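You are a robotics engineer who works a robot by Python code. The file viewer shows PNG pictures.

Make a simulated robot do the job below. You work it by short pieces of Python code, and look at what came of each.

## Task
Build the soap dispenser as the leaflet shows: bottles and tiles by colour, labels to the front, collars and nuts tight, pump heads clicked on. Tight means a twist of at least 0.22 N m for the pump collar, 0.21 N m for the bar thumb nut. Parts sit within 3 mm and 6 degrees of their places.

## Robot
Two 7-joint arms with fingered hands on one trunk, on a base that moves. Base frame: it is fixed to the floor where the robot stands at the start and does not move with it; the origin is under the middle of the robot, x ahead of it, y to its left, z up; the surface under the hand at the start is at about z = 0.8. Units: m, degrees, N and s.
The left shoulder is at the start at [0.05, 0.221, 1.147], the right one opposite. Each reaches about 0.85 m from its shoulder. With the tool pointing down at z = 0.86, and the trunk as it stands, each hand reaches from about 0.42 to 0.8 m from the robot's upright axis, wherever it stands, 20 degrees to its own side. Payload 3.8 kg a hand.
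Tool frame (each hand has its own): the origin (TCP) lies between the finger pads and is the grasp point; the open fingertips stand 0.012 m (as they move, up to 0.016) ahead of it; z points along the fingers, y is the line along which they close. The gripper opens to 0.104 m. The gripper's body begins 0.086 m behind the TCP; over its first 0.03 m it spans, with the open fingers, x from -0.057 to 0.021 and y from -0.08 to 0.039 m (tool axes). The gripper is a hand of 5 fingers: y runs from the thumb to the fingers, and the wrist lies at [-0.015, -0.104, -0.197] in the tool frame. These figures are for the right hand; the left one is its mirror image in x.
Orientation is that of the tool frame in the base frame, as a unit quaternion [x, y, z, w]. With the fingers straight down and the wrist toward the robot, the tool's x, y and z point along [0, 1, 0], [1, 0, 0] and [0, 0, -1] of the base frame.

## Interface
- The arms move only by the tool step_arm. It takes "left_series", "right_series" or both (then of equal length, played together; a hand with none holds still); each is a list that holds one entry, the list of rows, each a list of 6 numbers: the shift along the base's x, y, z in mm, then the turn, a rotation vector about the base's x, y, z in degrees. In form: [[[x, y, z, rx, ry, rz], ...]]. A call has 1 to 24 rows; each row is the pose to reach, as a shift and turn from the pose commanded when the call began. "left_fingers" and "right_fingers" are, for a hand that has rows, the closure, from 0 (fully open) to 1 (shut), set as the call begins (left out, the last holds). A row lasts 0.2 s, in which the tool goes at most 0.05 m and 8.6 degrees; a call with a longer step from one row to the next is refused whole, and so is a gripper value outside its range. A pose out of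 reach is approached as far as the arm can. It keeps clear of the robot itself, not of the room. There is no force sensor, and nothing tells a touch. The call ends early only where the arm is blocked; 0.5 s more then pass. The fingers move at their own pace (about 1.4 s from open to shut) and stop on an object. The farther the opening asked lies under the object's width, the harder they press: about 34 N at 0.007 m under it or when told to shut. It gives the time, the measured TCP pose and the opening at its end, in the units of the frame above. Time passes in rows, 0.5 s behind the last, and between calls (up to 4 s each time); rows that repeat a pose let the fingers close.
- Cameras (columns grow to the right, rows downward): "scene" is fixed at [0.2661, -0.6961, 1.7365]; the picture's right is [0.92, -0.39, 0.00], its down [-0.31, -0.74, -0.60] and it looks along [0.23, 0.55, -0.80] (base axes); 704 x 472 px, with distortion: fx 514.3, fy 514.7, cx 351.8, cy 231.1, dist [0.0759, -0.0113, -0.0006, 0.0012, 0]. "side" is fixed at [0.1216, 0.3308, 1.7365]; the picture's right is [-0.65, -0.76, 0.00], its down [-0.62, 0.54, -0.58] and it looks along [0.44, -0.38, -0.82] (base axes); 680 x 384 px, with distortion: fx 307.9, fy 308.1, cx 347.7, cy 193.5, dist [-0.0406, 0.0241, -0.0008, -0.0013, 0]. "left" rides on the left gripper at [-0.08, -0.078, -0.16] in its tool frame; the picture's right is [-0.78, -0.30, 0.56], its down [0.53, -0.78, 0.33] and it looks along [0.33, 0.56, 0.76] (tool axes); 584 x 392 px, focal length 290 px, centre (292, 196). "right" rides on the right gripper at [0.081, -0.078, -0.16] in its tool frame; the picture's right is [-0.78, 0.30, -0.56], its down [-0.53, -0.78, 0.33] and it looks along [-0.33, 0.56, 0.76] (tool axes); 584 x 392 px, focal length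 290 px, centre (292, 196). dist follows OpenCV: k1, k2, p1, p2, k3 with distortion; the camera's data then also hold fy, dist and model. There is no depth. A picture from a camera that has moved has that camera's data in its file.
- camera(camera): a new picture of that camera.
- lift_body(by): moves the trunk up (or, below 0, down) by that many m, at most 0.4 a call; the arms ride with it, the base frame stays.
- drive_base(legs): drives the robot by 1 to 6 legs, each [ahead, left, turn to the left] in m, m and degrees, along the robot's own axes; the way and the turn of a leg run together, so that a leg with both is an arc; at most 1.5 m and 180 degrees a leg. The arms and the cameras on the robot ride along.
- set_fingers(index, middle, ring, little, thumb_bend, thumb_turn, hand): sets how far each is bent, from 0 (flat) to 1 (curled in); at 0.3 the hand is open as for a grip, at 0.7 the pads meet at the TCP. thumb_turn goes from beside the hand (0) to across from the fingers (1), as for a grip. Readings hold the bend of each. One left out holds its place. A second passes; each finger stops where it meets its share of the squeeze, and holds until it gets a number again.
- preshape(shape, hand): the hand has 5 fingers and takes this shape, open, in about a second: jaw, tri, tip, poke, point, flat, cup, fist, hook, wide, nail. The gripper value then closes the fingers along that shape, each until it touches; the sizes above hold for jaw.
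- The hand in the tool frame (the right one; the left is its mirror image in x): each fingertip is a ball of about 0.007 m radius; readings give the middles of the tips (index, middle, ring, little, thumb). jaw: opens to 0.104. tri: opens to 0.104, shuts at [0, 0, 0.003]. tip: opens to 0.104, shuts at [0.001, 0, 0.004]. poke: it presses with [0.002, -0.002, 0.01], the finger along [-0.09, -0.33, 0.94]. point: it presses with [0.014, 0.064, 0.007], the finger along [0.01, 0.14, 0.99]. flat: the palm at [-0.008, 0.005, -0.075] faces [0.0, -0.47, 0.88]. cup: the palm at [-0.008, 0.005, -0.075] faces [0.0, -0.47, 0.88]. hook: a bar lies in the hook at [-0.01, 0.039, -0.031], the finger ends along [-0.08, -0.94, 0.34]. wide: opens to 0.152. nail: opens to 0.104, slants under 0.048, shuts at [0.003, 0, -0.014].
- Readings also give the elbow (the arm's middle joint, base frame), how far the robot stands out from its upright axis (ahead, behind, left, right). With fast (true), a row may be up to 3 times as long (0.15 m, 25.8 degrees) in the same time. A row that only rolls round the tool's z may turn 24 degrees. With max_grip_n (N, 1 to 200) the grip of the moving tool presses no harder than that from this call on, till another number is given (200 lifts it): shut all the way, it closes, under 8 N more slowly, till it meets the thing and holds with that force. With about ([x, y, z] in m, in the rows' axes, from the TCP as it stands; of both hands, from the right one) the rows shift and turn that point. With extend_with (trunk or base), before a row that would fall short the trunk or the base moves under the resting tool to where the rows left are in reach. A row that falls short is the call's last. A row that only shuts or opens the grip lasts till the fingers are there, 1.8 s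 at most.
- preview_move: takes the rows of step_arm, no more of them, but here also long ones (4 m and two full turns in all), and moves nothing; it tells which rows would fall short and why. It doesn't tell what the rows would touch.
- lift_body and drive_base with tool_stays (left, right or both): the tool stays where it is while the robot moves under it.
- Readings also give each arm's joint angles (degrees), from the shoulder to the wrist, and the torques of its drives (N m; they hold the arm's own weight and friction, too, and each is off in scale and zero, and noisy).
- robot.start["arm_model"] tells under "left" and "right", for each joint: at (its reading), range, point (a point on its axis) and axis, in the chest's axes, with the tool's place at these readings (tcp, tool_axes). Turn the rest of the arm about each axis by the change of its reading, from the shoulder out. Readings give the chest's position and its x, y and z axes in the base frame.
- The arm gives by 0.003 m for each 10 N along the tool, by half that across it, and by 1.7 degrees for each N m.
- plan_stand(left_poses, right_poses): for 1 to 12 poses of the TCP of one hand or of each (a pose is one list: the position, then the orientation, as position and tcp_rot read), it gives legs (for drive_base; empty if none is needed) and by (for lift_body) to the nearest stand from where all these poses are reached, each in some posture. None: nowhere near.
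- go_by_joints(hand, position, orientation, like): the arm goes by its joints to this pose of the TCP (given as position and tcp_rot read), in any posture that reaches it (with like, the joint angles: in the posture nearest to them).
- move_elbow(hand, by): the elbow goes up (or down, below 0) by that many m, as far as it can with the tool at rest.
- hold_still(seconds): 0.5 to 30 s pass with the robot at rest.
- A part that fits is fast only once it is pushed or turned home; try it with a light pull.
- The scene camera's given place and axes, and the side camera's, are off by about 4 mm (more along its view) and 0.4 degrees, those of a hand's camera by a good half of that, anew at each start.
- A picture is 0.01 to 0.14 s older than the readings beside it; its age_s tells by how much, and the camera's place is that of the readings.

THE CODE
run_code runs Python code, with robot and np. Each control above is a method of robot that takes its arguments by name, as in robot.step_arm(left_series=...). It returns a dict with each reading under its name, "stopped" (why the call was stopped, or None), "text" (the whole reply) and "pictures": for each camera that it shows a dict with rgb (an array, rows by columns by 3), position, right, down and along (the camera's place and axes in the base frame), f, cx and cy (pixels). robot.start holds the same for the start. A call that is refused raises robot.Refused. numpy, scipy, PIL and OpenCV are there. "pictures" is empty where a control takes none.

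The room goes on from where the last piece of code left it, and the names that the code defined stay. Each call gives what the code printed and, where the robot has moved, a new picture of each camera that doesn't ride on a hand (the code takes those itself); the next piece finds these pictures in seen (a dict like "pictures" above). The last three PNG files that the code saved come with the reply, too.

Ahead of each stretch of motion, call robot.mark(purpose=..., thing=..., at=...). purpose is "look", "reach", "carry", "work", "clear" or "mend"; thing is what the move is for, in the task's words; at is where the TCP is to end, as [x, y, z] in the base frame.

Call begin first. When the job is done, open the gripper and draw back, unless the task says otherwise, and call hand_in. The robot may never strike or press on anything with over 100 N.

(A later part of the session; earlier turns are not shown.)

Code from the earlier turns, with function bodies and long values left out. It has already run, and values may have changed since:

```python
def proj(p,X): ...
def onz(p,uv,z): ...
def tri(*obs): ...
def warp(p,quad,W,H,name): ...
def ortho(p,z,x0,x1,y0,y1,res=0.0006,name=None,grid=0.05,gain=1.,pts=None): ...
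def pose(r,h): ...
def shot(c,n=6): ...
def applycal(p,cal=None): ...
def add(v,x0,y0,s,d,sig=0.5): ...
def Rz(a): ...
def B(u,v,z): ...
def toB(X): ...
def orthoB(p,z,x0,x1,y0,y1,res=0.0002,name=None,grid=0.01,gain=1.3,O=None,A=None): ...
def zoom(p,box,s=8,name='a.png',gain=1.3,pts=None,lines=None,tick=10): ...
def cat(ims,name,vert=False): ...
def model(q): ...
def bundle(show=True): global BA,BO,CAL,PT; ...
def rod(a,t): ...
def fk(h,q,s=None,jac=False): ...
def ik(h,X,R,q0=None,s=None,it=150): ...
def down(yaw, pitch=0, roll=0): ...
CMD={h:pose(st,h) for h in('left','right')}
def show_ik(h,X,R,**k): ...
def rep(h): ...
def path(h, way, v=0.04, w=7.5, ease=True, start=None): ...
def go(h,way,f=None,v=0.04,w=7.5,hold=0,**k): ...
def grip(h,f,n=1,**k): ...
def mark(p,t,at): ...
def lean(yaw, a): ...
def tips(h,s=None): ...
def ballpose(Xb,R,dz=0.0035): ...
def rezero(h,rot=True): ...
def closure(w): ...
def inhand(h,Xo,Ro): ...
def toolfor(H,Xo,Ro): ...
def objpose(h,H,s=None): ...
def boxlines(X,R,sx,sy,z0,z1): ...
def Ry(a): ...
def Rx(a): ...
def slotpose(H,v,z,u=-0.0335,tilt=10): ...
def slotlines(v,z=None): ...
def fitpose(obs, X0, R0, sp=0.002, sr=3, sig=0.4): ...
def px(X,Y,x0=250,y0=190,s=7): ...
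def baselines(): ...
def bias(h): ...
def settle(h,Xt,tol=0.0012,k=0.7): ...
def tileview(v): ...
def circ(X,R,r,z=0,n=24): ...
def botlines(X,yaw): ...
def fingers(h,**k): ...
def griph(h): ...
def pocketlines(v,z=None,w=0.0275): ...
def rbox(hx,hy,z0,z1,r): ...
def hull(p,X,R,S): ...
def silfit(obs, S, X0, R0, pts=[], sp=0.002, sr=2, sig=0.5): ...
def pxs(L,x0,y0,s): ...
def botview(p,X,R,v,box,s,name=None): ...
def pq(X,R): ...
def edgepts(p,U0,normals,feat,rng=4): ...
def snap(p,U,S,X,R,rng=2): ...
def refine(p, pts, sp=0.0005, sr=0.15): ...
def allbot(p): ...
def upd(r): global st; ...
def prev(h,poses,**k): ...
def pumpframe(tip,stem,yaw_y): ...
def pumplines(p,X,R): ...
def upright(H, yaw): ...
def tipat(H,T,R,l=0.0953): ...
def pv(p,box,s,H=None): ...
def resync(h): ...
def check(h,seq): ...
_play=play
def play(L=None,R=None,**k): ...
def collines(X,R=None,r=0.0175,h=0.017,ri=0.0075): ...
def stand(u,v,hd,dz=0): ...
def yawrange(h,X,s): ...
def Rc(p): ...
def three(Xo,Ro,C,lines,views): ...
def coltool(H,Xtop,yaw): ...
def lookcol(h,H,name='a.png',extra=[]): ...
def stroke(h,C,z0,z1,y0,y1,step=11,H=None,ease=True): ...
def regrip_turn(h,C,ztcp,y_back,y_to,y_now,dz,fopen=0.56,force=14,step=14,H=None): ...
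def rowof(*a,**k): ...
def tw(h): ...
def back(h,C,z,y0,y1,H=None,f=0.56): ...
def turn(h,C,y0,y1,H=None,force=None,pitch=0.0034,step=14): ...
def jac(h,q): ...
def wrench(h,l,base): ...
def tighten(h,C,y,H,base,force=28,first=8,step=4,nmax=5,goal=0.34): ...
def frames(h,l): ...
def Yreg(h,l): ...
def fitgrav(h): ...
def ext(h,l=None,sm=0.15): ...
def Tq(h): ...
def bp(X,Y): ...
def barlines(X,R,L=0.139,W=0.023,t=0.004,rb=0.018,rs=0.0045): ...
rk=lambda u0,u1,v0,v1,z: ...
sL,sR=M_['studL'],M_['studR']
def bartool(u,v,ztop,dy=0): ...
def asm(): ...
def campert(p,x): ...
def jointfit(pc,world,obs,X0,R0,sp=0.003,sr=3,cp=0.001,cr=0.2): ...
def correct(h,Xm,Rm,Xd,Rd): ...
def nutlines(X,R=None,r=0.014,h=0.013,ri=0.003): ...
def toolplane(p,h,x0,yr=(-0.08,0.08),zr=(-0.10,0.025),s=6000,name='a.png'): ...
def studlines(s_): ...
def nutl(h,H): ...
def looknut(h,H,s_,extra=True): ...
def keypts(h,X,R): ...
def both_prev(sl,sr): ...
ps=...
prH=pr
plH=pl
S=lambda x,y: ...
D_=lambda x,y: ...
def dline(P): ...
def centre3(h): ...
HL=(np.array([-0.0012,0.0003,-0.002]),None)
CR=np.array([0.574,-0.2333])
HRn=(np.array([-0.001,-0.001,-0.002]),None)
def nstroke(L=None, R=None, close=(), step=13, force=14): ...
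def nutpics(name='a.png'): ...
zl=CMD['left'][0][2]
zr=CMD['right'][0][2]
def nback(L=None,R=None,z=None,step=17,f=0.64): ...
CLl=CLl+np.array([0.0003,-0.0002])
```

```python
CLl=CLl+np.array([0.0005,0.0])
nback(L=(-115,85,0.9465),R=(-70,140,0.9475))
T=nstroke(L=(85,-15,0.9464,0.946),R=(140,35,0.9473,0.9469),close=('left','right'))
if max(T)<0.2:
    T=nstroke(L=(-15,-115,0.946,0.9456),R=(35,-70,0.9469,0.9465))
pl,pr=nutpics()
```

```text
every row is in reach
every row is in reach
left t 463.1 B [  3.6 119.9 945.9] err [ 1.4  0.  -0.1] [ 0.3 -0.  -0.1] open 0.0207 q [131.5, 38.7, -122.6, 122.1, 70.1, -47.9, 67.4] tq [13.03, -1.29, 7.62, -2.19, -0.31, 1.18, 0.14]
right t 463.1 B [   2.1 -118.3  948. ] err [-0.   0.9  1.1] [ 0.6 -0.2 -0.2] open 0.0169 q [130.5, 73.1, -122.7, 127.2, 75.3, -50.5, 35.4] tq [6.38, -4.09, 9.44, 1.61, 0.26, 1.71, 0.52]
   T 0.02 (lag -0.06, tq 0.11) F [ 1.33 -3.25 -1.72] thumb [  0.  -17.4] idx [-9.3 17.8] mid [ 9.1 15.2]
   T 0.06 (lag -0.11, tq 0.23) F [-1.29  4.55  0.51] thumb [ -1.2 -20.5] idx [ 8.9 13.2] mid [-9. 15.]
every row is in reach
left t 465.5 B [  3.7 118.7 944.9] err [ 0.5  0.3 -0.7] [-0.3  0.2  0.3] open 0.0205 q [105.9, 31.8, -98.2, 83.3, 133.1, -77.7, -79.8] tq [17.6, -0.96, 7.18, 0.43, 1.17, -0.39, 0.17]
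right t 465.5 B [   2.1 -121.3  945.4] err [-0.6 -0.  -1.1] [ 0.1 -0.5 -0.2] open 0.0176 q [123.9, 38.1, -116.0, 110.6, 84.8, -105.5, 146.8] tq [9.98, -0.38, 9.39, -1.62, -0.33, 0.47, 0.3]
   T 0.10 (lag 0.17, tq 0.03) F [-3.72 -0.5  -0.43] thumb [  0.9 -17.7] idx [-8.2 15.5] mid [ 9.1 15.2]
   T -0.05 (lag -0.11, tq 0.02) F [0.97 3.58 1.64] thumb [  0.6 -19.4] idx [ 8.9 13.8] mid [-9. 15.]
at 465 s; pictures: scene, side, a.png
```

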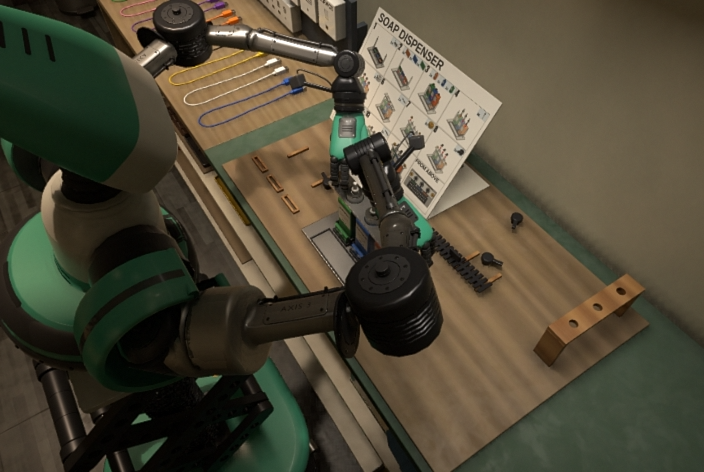

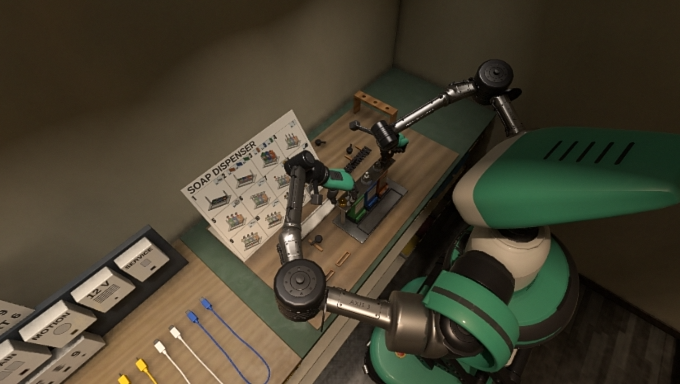

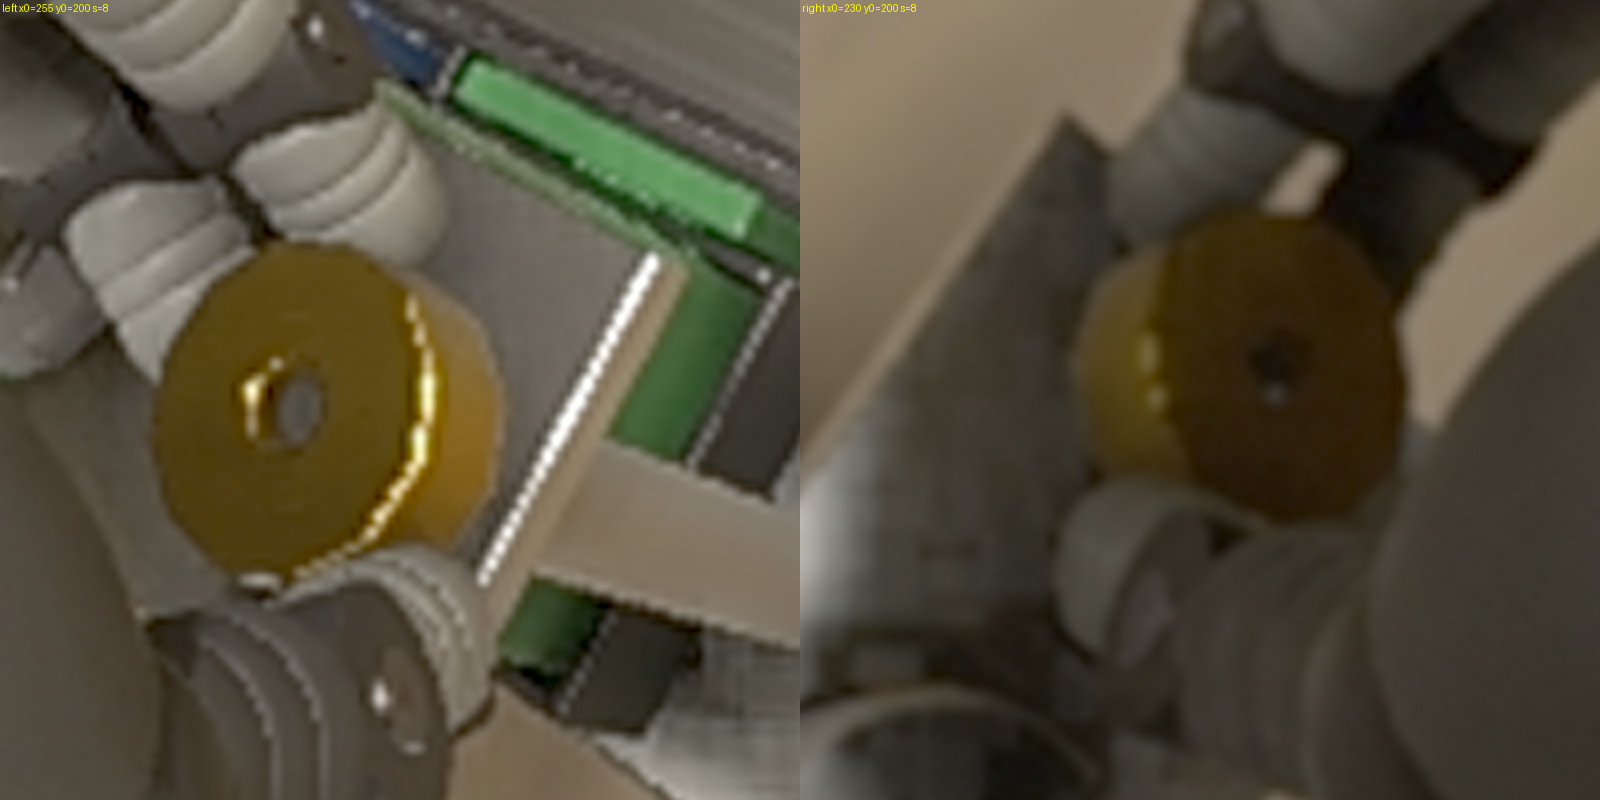

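```python
CR=CR+np.array([0,-0.0005])
nback(L=(-115,85,0.946),R=(-70,140,0.947))
T=nstroke(L=(85,-15,0.9459,0.9455),R=(140,35,0.9468,0.9464),close=('left','right'))
if max(T)<0.2:
    T=nstroke(L=(-15,-115,0.9455,0.9451),R=(35,-70,0.9464,0.946))
pl,pr=nutpics()
```

```text
every row is in reach
every row is in reach
left t 473.7 B [  3.8 121.1 945.9] err [1.4 1.2 0.4] [ 0.3 -0.4 -0.3] open 0.0193 q [132.6, 38.0, -123.9, 122.1, 69.9, -46.9, 68.1] tq [12.38, -1.59, 6.6, -0.86, 0.26, 1.0, 0.1]
right t 473.7 B [   2.3 -119.9  947. ] err [ 0.5 -0.1  0.6] [ 0.2 -0.1 -0.4] open 0.0184 q [127.4, 73.6, -119.6, 127.2, 74.6, -51.5, 35.3] tq [6.48, -3.32, 8.89, 2.33, 0.34, 0.79, 0.4]
   T -0.02 (lag -0.16, tq 0.12) F [-2.2  -2.61 -2.61] thumb [  1.4 -18.4] idx [-8.7 16.9] mid [ 8.6 14.9]
   T 0.01 (lag -0.26, tq 0.28) F [-5.17  0.45  2.31] thumb [ -0.4 -21.2] idx [ 9.3 13.4] mid [-8.5 13.9]
every row is in reach
left t 476.2 B [  5.5 115.5 946.2] err [ 2.8 -2.5  1.1] [-0.4 -0.7 -0.1] open 0.0193 q [106.4, 31.8, -99.2, 83.4, 133.4, -76.6, -80.8] tq [16.68, -0.3, 6.84, 0.01, 1.05, -0.94, 0.24]
right t 476.2 B [   1.7 -122.7  947.6] err [-0.7 -1.   1.6] [ 0.  -0.2 -0.2] open 0.0175 q [123.2, 38.2, -115.7, 110.5, 84.4, -105.7, 146.7] tq [8.85, -1.09, 8.75, -1.8, -0.15, 0.33, 0.34]
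   T -0.00 (lag -0.04, tq 0.04) F [-4.93  1.73 -0.22] thumb [  1.4 -18.4] idx [-7.8 17.5] mid [ 8.7 13.9]
   T 0.03 (lag -0.11, tq 0.18) F [ 1.03  3.43 -0.89] thumb [ -1.1 -20.2] idx [ 9.3 13.4] mid [-9.1 14.8]
at 476 s; pictures: scene, side, a.png
```

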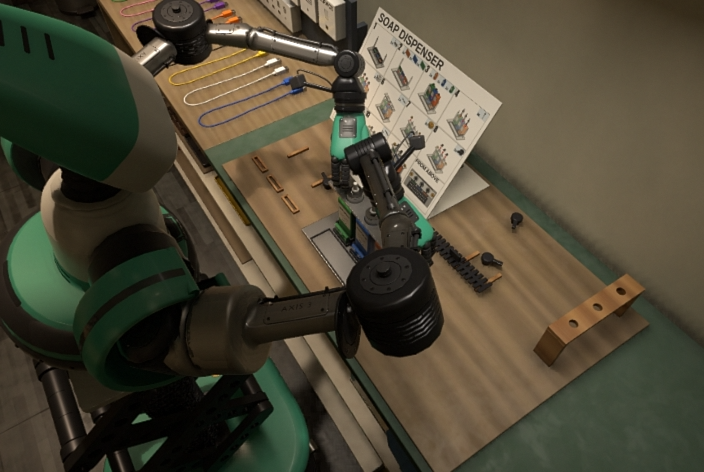

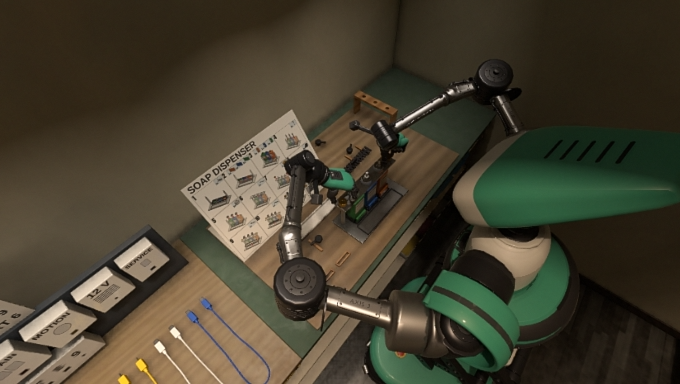

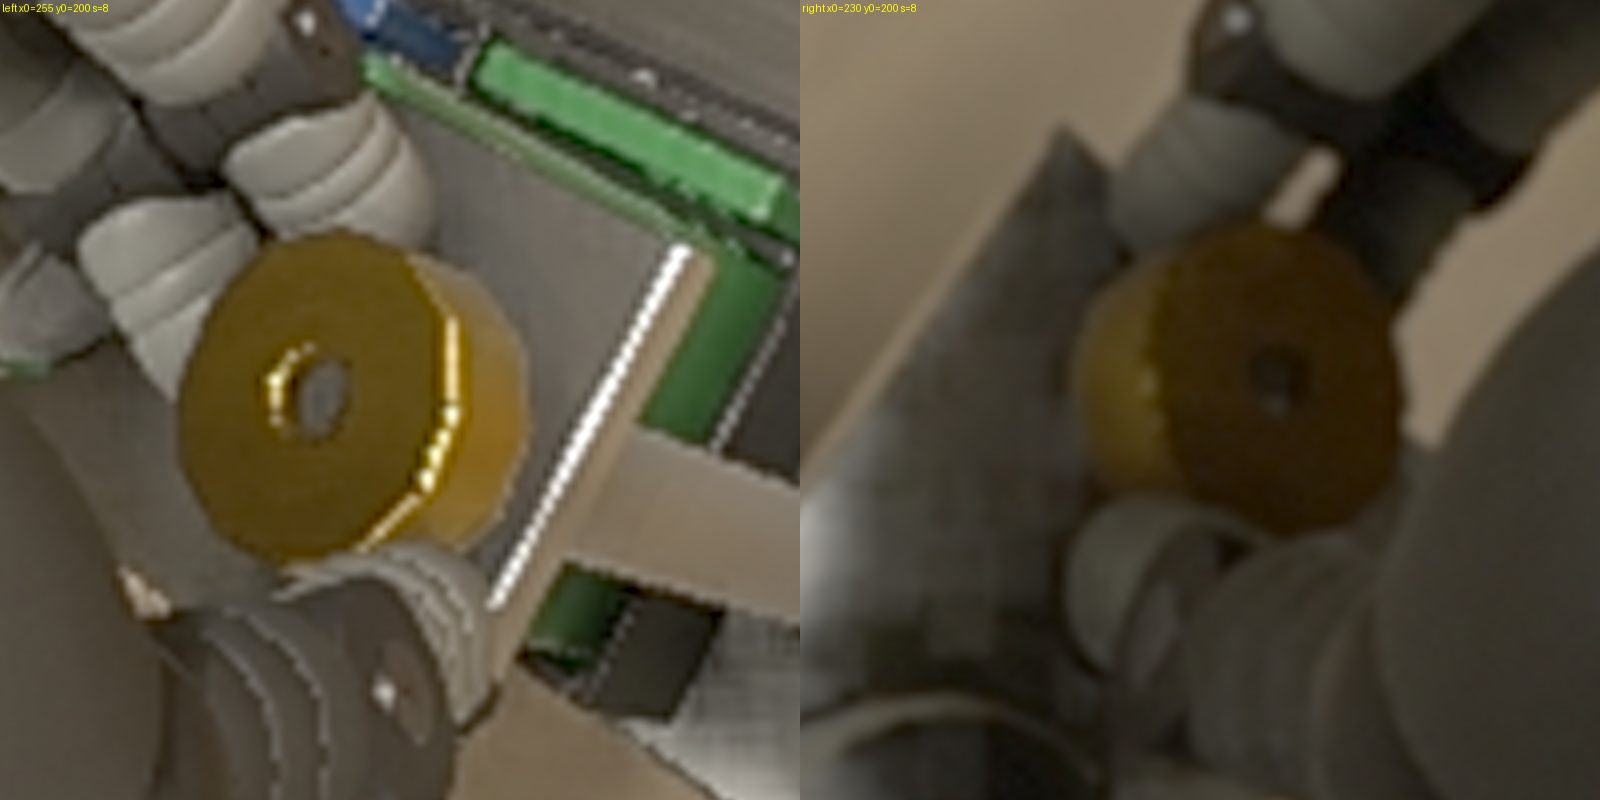

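```python
CLl=CLl+np.array([0.0004,0.0])
def cyc(zl,zr):
    nback(L=(-115,85,zl),R=(-70,140,zr))
    T=nstroke(L=(85,-15,zl,zl-0.0003),R=(140,35,zr,zr-0.0003),close=('left','right'))
    if max(T)<0.2:
        T=nstroke(L=(-15,-115,zl-0.0003,zl-0.0006),R=(35,-70,zr-0.0003,zr-0.0006))
    return T
T=cyc(0.9456,0.9463)
pl,pr=nutpics()
```

```text
every row is in reach
every row is in reach
left t 484.4 B [  5.6 119.9 947.1] err [3.  0.3 1.8] [ 0.4 -0.3  0.3] open 0.0186 q [132.3, 38.4, -122.8, 122.1, 70.1, -48.0, 67.8] tq [14.15, -2.09, 8.04, -0.36, 0.18, 1.49, 0.2]
right t 484.4 B [   2.8 -120.2  947.2] err [ 1.  -0.3  1.2] [ 0.6 -0.2 -0.3] open 0.018 q [131.2, 73.3, -123.2, 127.4, 75.4, -50.5, 35.6] tq [6.18, -4.5, 8.64, 2.74, 0.46, 1.41, 0.53]
   T 0.13 (lag 0.18, tq 0.09) F [-2.97 -4.46  0.12] thumb [  0.1 -18. ] idx [-8.8 17.3] mid [ 9.2 14.7]
   T 0.08 (lag -0.16, tq 0.33) F [-3.73  4.14  0.2 ] thumb [ -1.3 -21. ] idx [ 8.8 12.5] mid [-8.5 13.9]
every row is in reach
left t 486.8 B [  5.6 117.2 946.7] err [ 2.2 -0.8  1.7] [-0.4 -0.4  0.5] open 0.0189 q [105.8, 31.9, -98.5, 83.4, 133.0, -76.8, -80.1] tq [16.84, -0.25, 7.42, -0.33, 1.19, -0.29, 0.12]
right t 486.8 B [   3.1 -122.6  947.1] err [ 0.6 -0.6  1.4] [ 0.  -0.2  0. ] open 0.0181 q [123.0, 38.3, -115.5, 110.6, 84.3, -105.8, 146.5] tq [10.59, -1.38, 9.75, -2.22, -0.45, 0.67, 0.46]
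   T 0.17 (lag 0.30, tq 0.04) F [-2.82  0.25 -0.22] thumb [ -3.1 -18.9] idx [-9.4 16.5] mid [ 8.4 14. ]
   T 0.12 (lag 0.02, tq 0.22) F [2.12 4.98 2.48] thumb [  0.4 -19.6] idx [ 8.9 14. ] mid [-8.9 15.5]
at 487 s; pictures: scene, side, a.png
```

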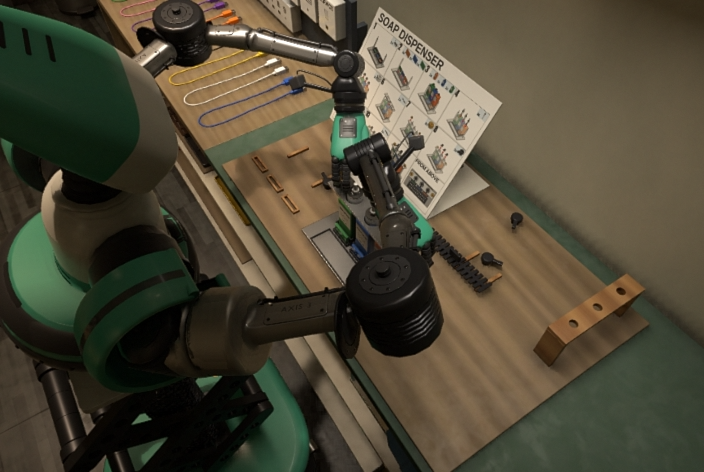

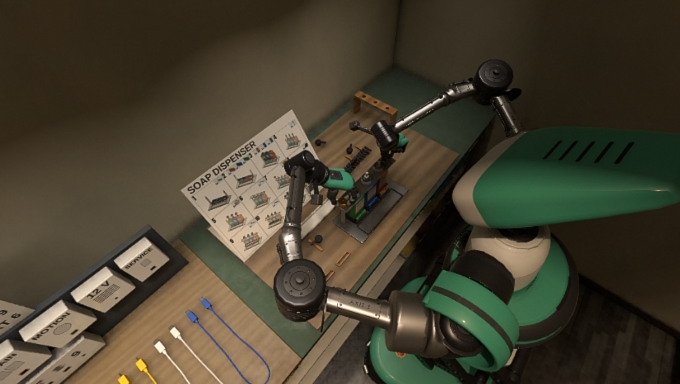

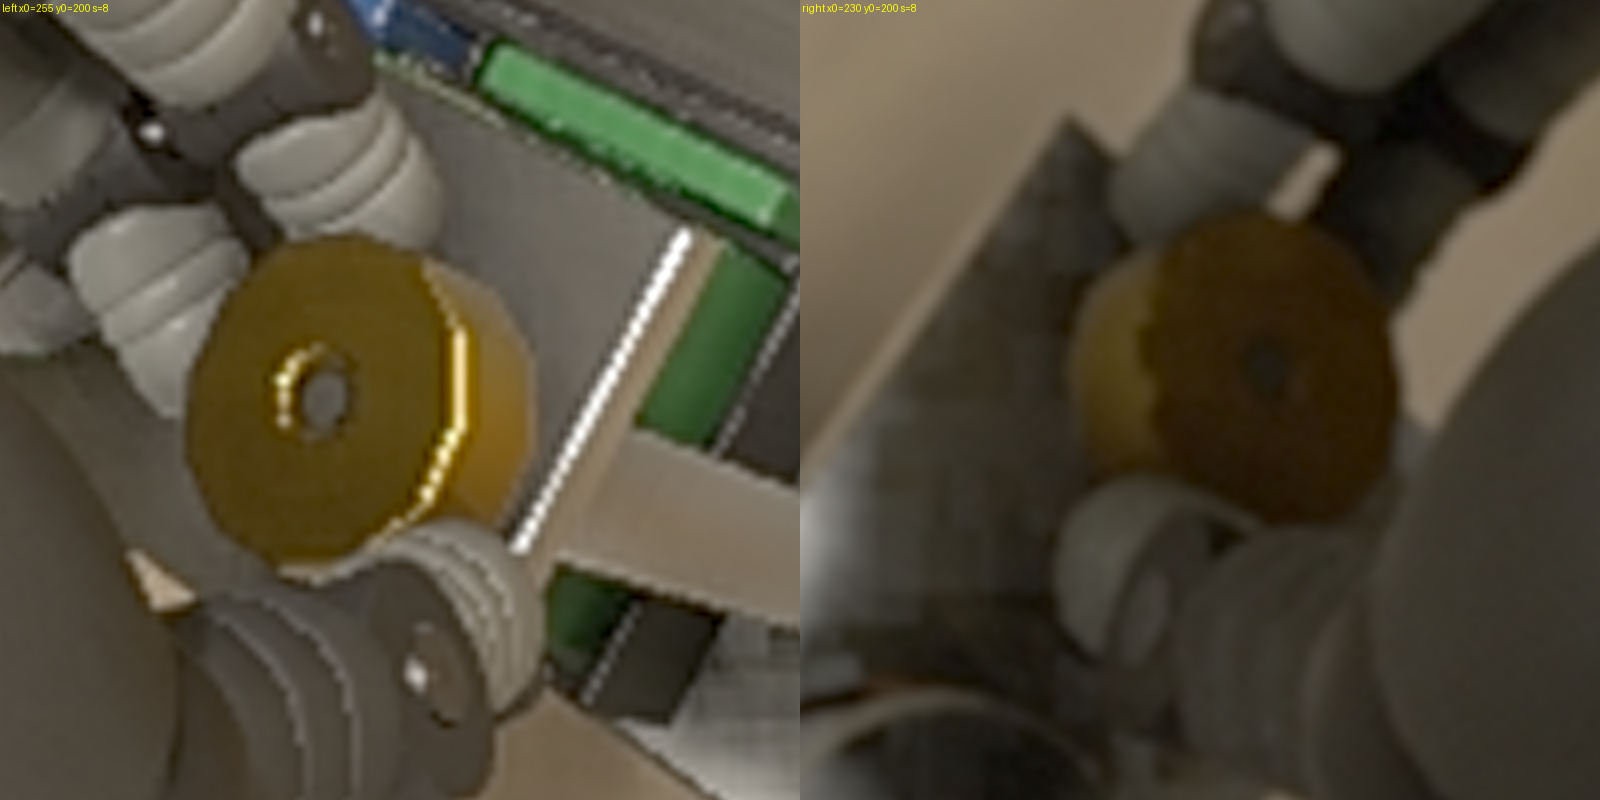

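```python
z=CMD['left'][0][2]
T=nstroke(L=(-115,-125,z,z),step=6)
pl,pr=nutpics()
```

```text
left t 488.0 B [  5.6 116.6 945.8] err [ 2.3 -1.2  0.8] [-0.1 -0.4  0.6] open 0.0181 q [104.4, 27.8, -97.1, 78.1, 132.8, -84.1, -88.5] tq [16.43, -0.49, 6.87, -0.31, 0.94, -0.93, 0.08]
   T 0.27 (lag 0.33, tq 0.21) F [-3.72  1.5  -0.58] thumb [  2.7 -17.1] idx [-10.2  16.9] mid [ 9.1 13. ]
at 488 s; pictures: scene, side, a.png
```

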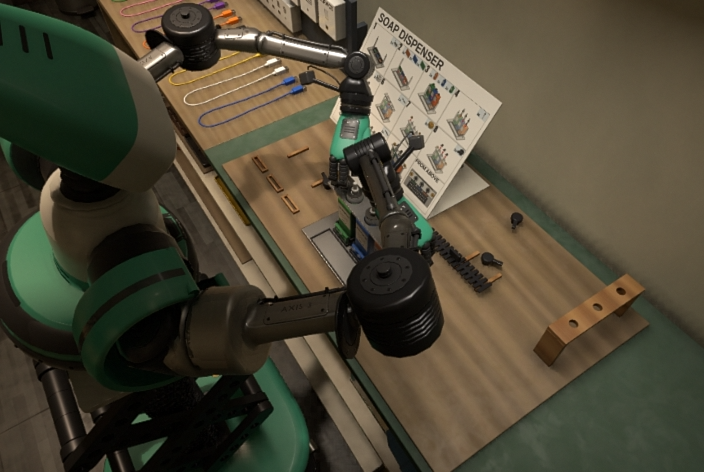

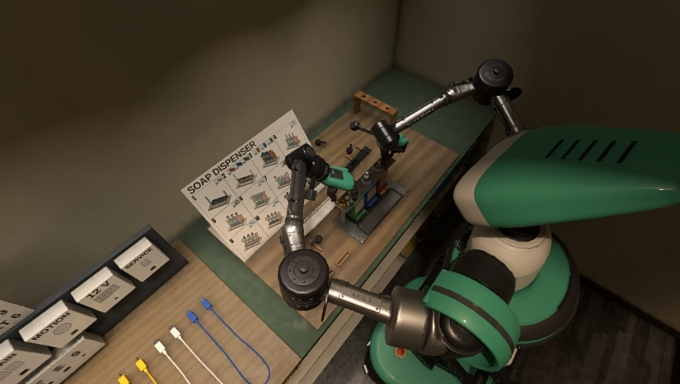

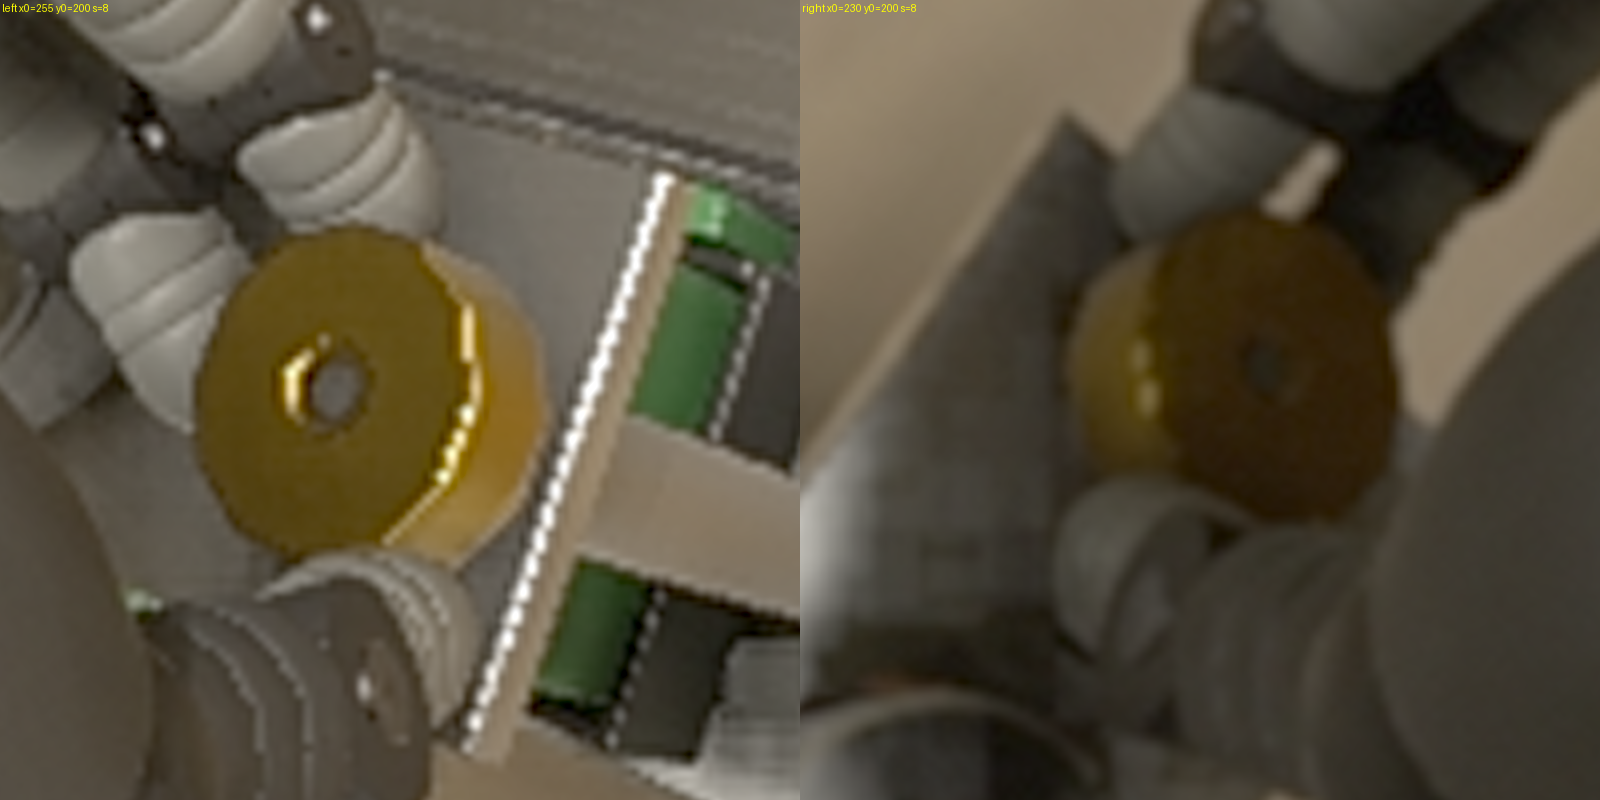

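```python
CLl=CLl+np.array([0.0003,0.0])
def nback2(L,R,step=17,f=0.64):
    a={}
    n=max(int(np.ceil(abs(s[1]-s[0])/step))+1 for s in (L,R) if s)
    for key,h,s,C,H_ in (('L','left',L,CLl,HL),('R','right',R,CR,HRn)):
        if not s: continue
        w=np.ones(n); w[0]=w[-1]=0.5; X0,R0=CMD[h]; rows=[(X0,R0)]
        for t in np.cumsum(w)/w.sum():
            R_=down(s[0]+(s[1]-s[0])*t); rows.append((np.r_[C,s[2]]-R_.apply([H_[0][0],H_[0][1],0]),R_))
        a[key]=rows
    k={('lf' if key=='L' else 'rf'):f for key in a}
    if L and R:
        if not both_prev(a['L'],a['R']): raise RuntimeError('reach')
        _play(**a,**k,quiet=True)
    else: play(**a,**k,quiet=True)
nback2((-125,40,0.9472),(-70,140,0.948))
pl,pr=nutpics('b.png')
T=nstroke(L=(40,20,0.9472,0.9472),R=(140,35,0.948,0.9477),close=('left','right'))
pl,pr=nutpics()
```

```text
every row is in reach
every row is in reach
left t 496.0 B [  1.3 120.2 946.5] err [-0.9  0.2 -0.7] [0.3 0.2 0.2] open 0.0199 q [134.6, 25.0, -122.7, 119.6, 72.9, -68.1, 106.5] tq [14.69, 0.26, 7.44, -2.77, -0.85, 0.64, -0.02]
right t 496.0 B [   1.9 -119.9  947.6] err [ 0.1 -0.2 -0.1] [ 0.4 -0.2  0.1] open 0.0178 q [130.6, 73.2, -122.7, 127.2, 75.6, -50.6, 34.9] tq [7.1, -3.85, 10.79, 1.17, -0.02, 1.97, 0.5]
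   T 0.19 (lag 0.12, tq 0.27) F [ 0.41 -2.2   0.73] thumb [ -2.  -17.7] idx [-8.8 18. ] mid [ 8.8 14.7]
   T 0.13 (lag 0.05, tq 0.22) F [-0.31  4.6   2.82] thumb [ -0.2 -19.4] idx [ 7.8 13.5] mid [-9.6 15.3]
at 496 s; pictures: scene, side, b.png, a.png
```

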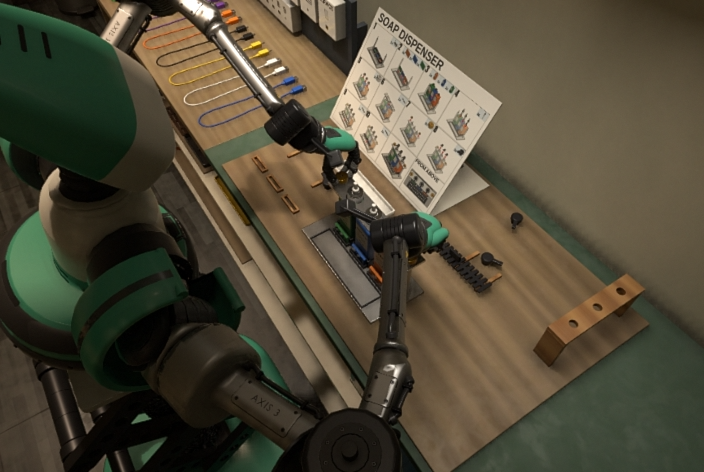

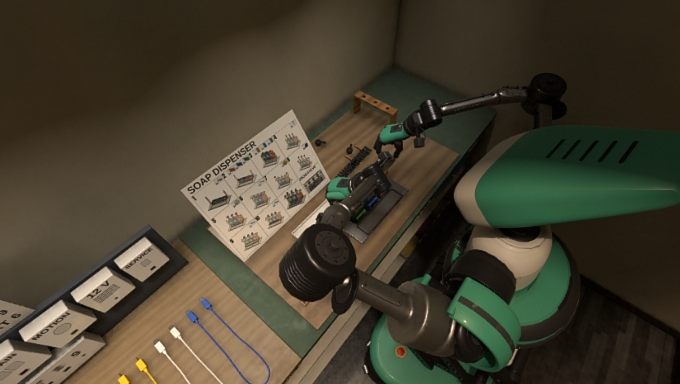

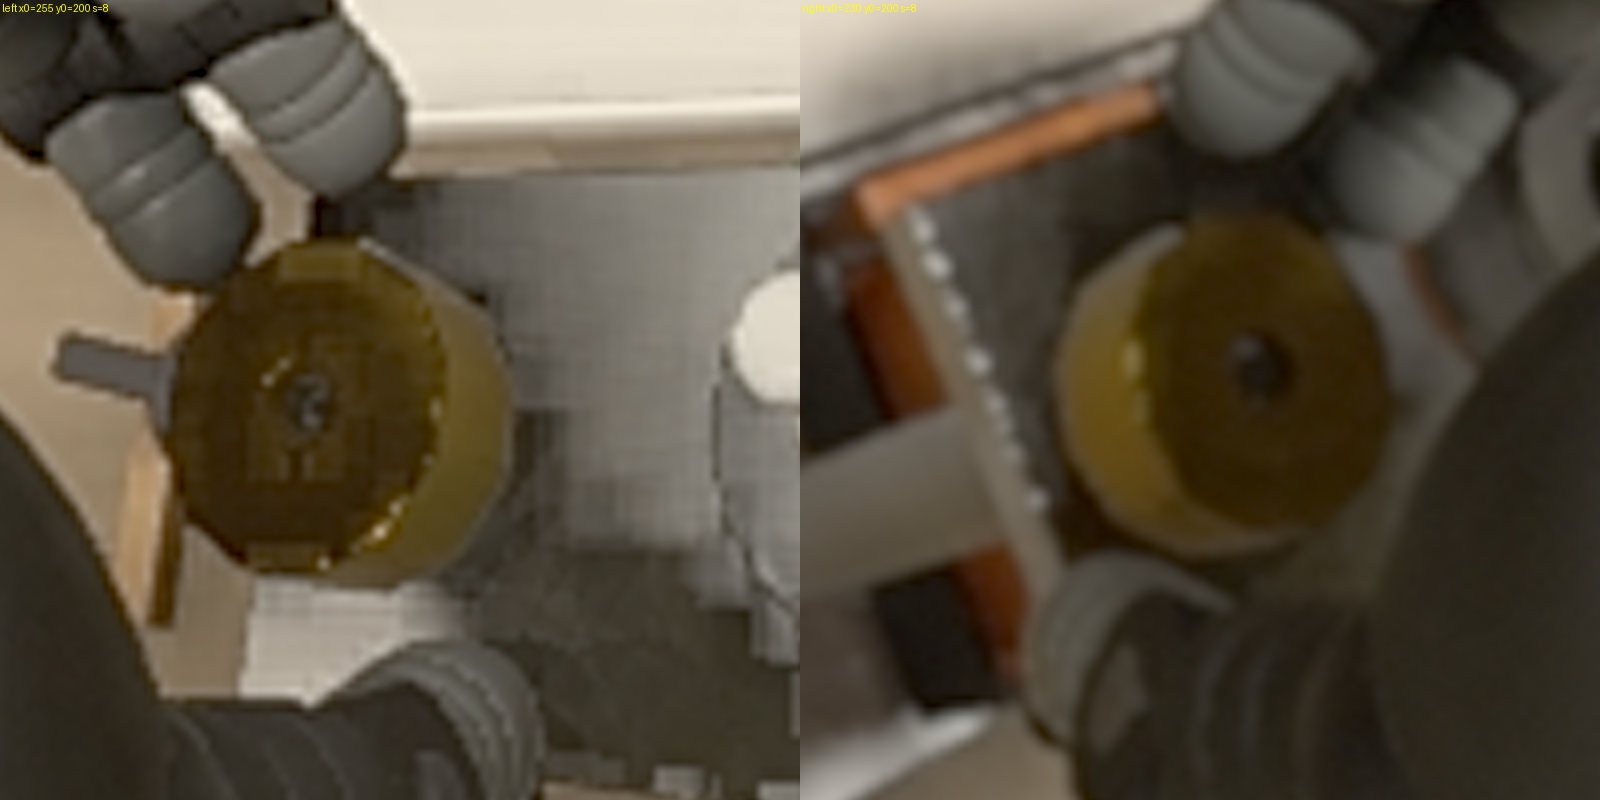

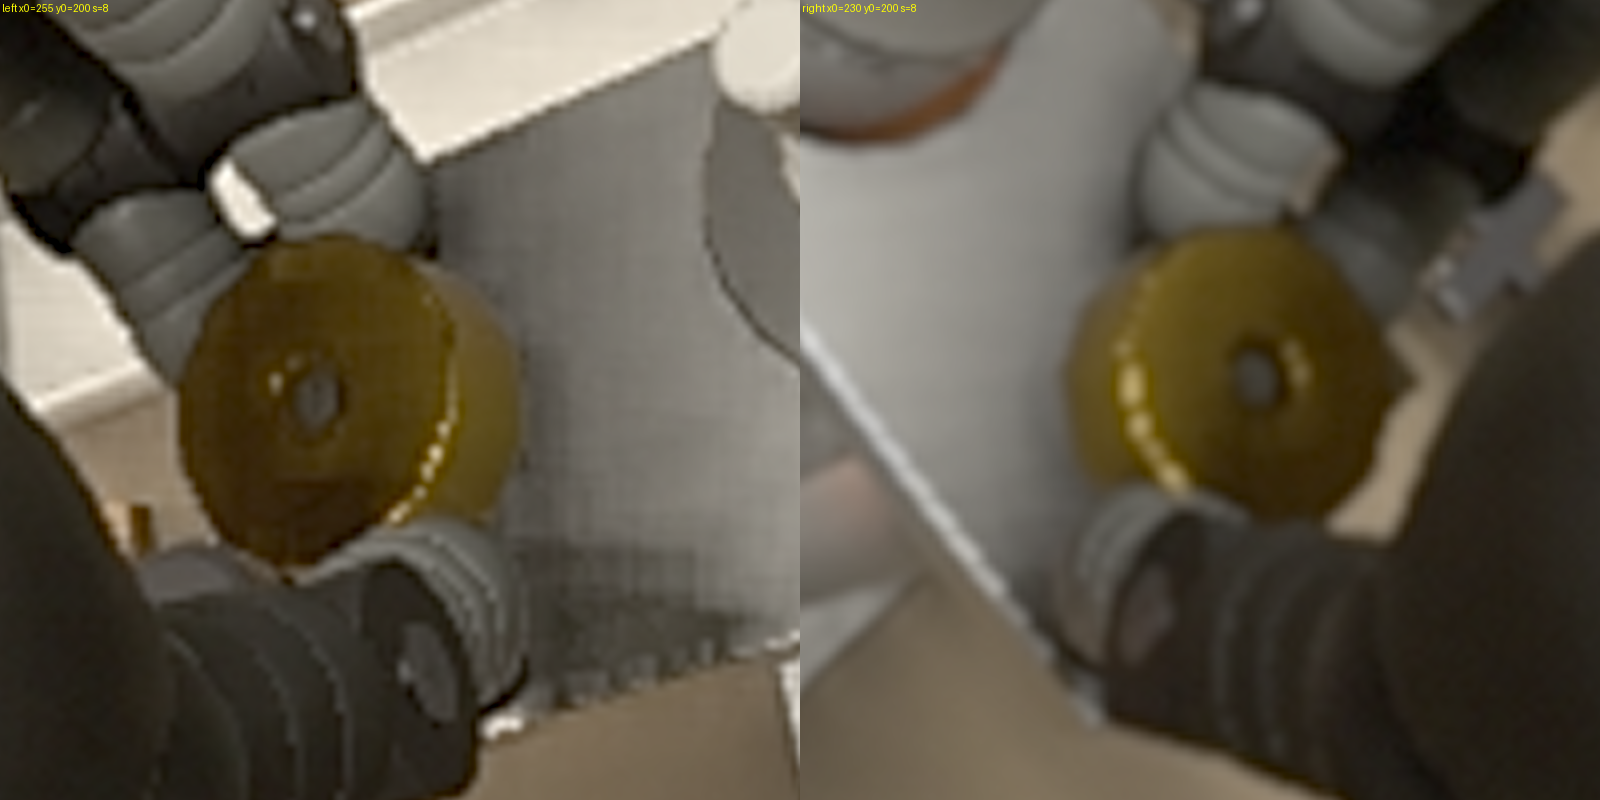

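```python
T=nstroke(L=(20,5,0.9472,0.9472),R=(35,-35,0.9477,0.9475))
pl,pr=nutpics()
```

```text
every row is in reach
left t 497.8 B [  0.7 122.7 946. ] err [-2.3  2.3 -1.2] [0.4 0.3 0.7] open 0.0195 q [135.5, 30.6, -124.0, 122.1, 69.8, -59.2, 92.6] tq [14.37, -1.29, 8.44, -1.71, -0.45, 1.6, 0.11]
right t 497.8 B [   2.5 -121.5  948.4] err [-0.2 -0.5  0.9] [ 0.5 -0.1 -0.3] open 0.0178 q [129.3, 48.8, -120.3, 124.3, 69.7, -90.6, 119.0] tq [8.04, -2.28, 9.47, -1.54, -0.37, 0.93, 0.43]
   T 0.33 (lag 0.40, tq 0.25) F [-0.52 -5.56  0.13] thumb [  3.8 -17. ] idx [-8.7 18.2] mid [ 8.3 13.8]
   T -0.03 (lag -0.19, tq 0.14) F [0.55 4.89 0.94] thumb [ -0.1 -19.1] idx [10.1 15. ] mid [-8.9 15.8]
at 498 s; pictures: scene, side, a.png
```

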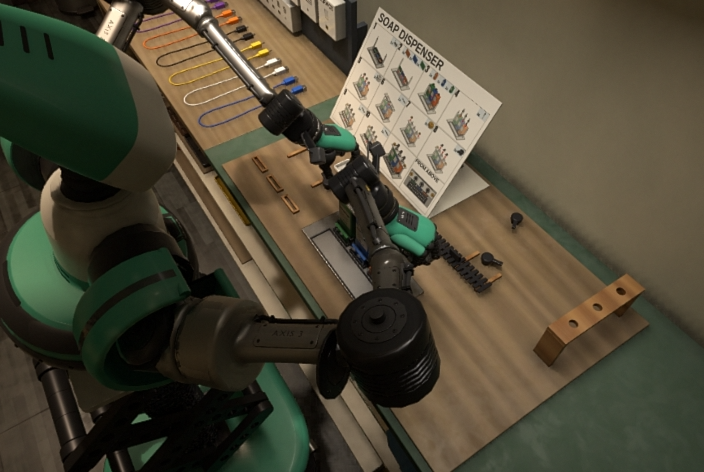

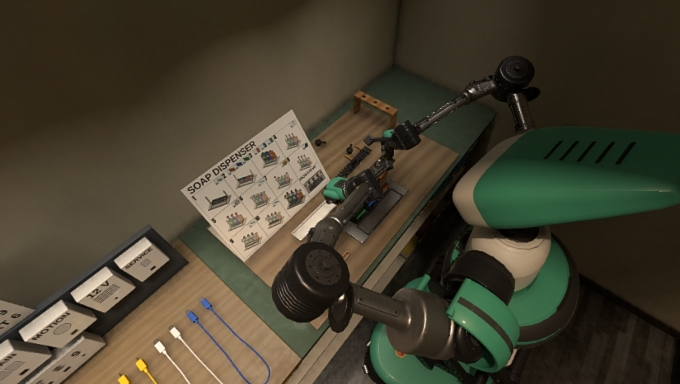

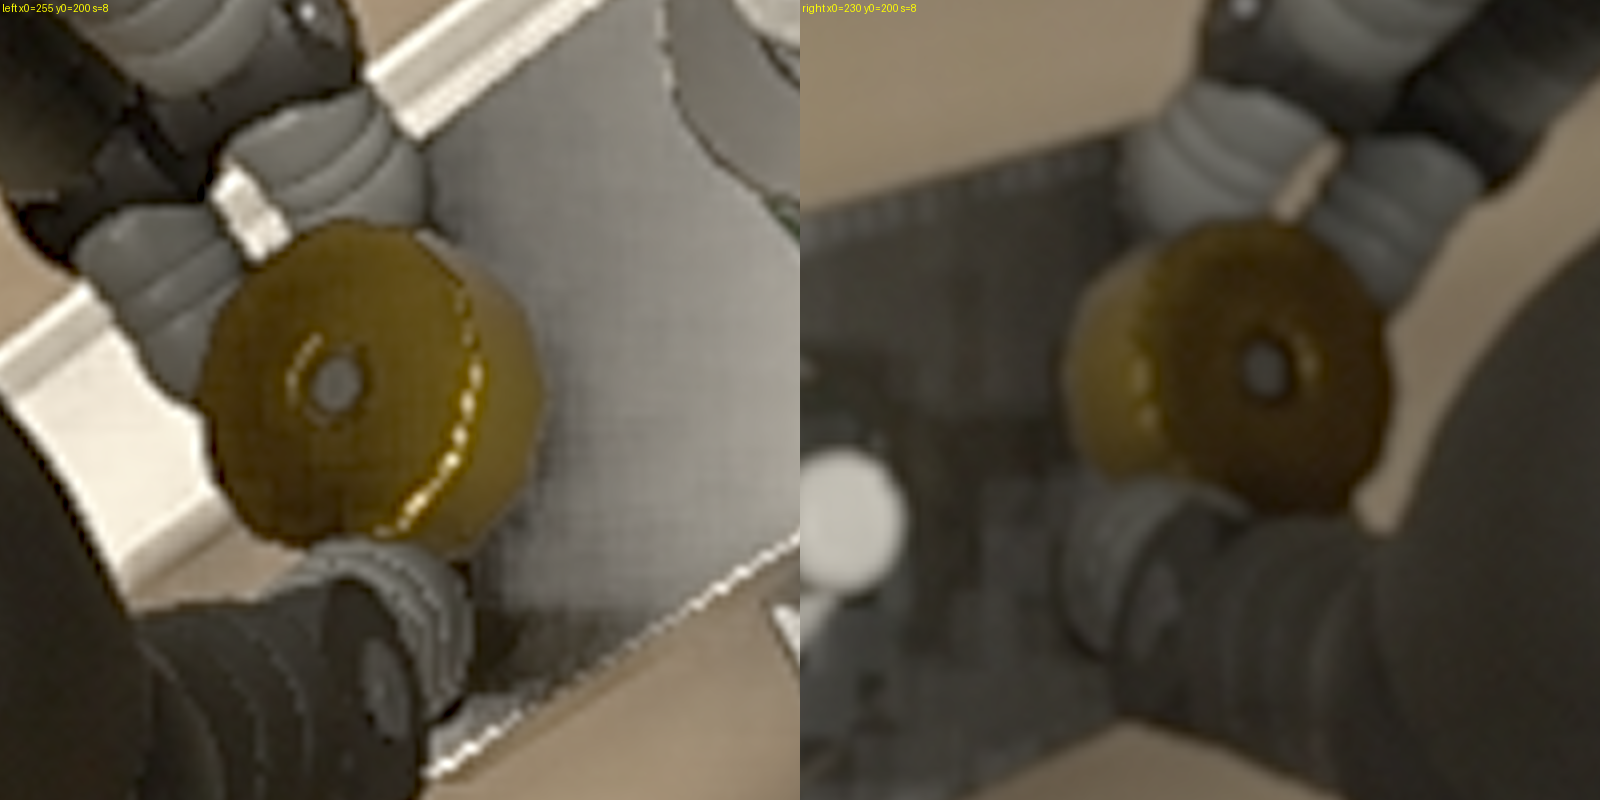

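```python
CLl=CLl+np.array([-0.0003,0.0004])
nback2((5,30,0.947),(-35,75,0.9475))
play(L=[CMD['left']]*4,lf=1.0,max_grip_n=26); Tq('left'); print(centre3('left'))
pics=[]
def npic(h):
    p=shot(h,3); return zoom(p,(265,215,335,285) if h=='left' else (250,210,320,280),5.5,None,gain=1.7)
pics.append(npic('left'))
y=30
for i in range(3):
    T=nstroke(L=(y,y-5,0.947,0.947),step=6); y-=5; print(centre3('left')); pics.append(npic('left'))
    if T[0]>0.36: break
cat(pics,'a.png')
```

```text
every row is in reach
left t 503.0 B [  2.  119.3 946.9] err [ 0.4 -0.9 -0.1] [-0.   0.2 -0. ] open 0.0158 q [134.0, 21.6, -121.9, 117.2, 76.0, -73.4, 114.7] tq [15.35, 0.82, 6.6, -2.79, -0.56, 0.26, 0.1]
   T 0.03 (lag -0.00, tq 0.06) F [-0.35 -1.2   0.46] thumb [  0.1 -17.5] idx [-9.9 15.6] mid [ 8.3 15.5]
(array([-0.0009,  0.0003]), np.float64(0.017790528334069834))
left t 504.1 B [  2.3 118.8 947.1] err [ 0.7 -1.5  0.1] [-0.   0.2  0.2] open 0.0155 q [134.0, 23.3, -122.1, 118.4, 74.1, -71.0, 110.8] tq [14.39, 0.49, 7.16, -3.82, -0.76, -0.07, 0.13]
   T 0.01 (lag 0.09, tq -0.07) F [ 0.44 -0.95  1.82] thumb [ -1.1 -17.5] idx [-9.6 14.8] mid [10.2 13.7]
(array([-0.0005, -0.0001]), np.float64(0.01743792212371285))
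left t 504.8 B [  2.1 119.5 946.7] err [ 0.3 -0.8 -0.3] [0.2 0.  0.2] open 0.0159 q [134.1, 25.3, -122.3, 119.8, 72.1, -68.4, 106.8] tq [14.89, 0.92, 5.88, -2.42, -0.41, -0.24, -0.12]
   T 0.15 (lag 0.12, tq 0.19) F [-2.02  1.64  0.91] thumb [ -1.5 -17.7] idx [-8. 16.] mid [10.8 14.7]
(array([0.0003, 0.0001]), np.float64(0.017928723403318178))
left t 505.5 B [  2.8 121.3 947.3] err [0.5 1.  0.3] [ 0.3 -0.1  0.8] open 0.0155 q [134.1, 27.1, -122.6, 120.7, 70.7, -66.0, 102.8] tq [14.35, 0.01, 7.38, -2.1, -0.69, 0.66, -0.16]
   T 0.45 (lag 0.50, tq 0.40) F [-0.88 -1.72  0.7 ] thumb [ -3.6 -17.7] idx [-8. 16.] mid [ 8.2 13.8]
(array([-0.002 , -0.0004]), np.float64(0.017426235709218543))
at 506 s; pictures: scene, side, a.png
```

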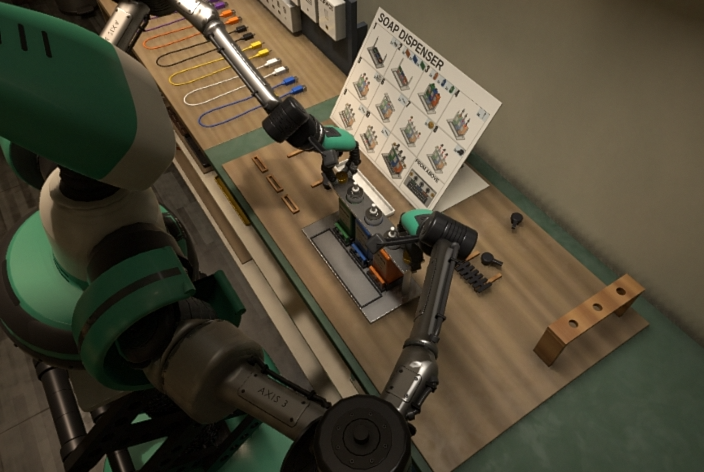

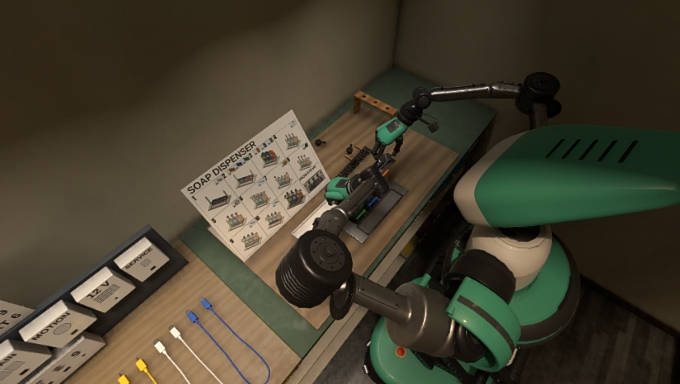

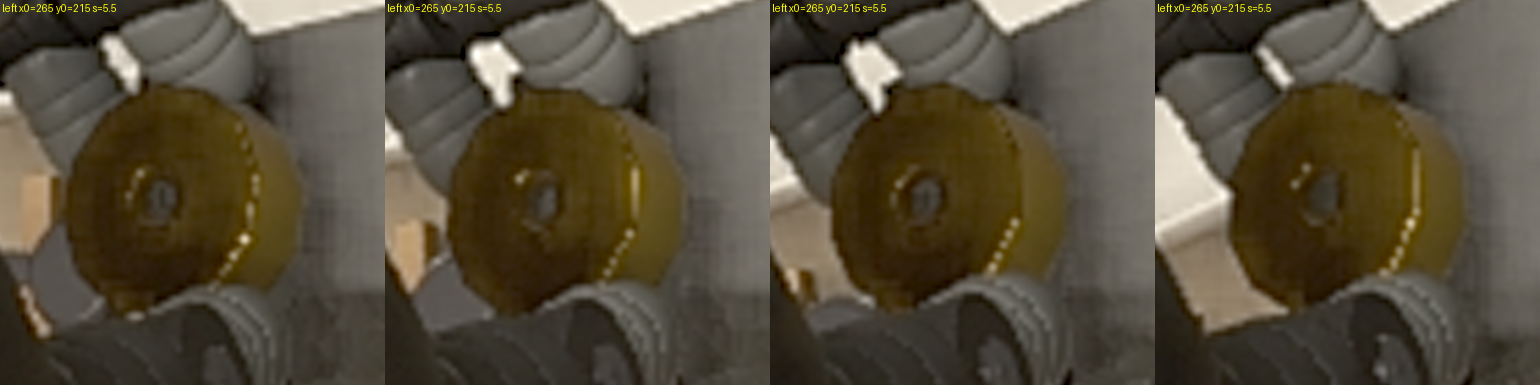

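```python
h1,e=tri((plH,px(372,392,305,170,12)),(ps,np.array(proj(ps,[0.5352,0.1052,0.8285])).ravel())); print(h1,e)
print(onz(plH,px(372,392,305,170,12),0.8285),onz(plH,px(243,188,305,170,12),0.8285))
def headlines(X,yawn,R=None,r=0.012,hc=0.009,rs=0.0085,H=0.0185,L=0.032,w=0.0032,t=0.006):
    R=Rz(yawn) if R is None else R
    out=[circ(X,R,r),circ(X,R,r,-hc),circ(X,R,rs,-H)]
    for z in (0,-t): out.append([X+R.apply(p) for p in ([r*0.95,w,z],[L,w,z],[L,-w,z],[r*0.95,-w,z])])
    return out
h1=onz(plH,px(372,392,305,170,12),0.8285); t1=onz(plH,px(243,188,305,170,12),0.8285); a1=np.degrees(np.arctan2(*(t1-h1)[[1,0]])); print(a1)
ims=[zoom(plH,(305,170,365,230),10,None,gain=2.0,lines=headlines(h1,a1)),zoom(prH,(245,160,305,220),10,None,gain=2.0,lines=headlines(onz(prH,px(322,280,240,150,10),0.8285),-137.5)),zoom(prH,(210,322,290,382),7.5,None,gain=2.0,lines=headlines(onz(prH,px(365,385,205,315,10),0.8285),-53))]
cat(ims,'a.png')
```

```text
[0.5359 0.1076 0.826 ] [array([0.1, 0.1]), array([-0.1, -0. ])]
[0.5363 0.1062 0.8285] [0.5358 0.1369 0.8285]
90.91323310442355
at 506 s; pictures: a.png
```

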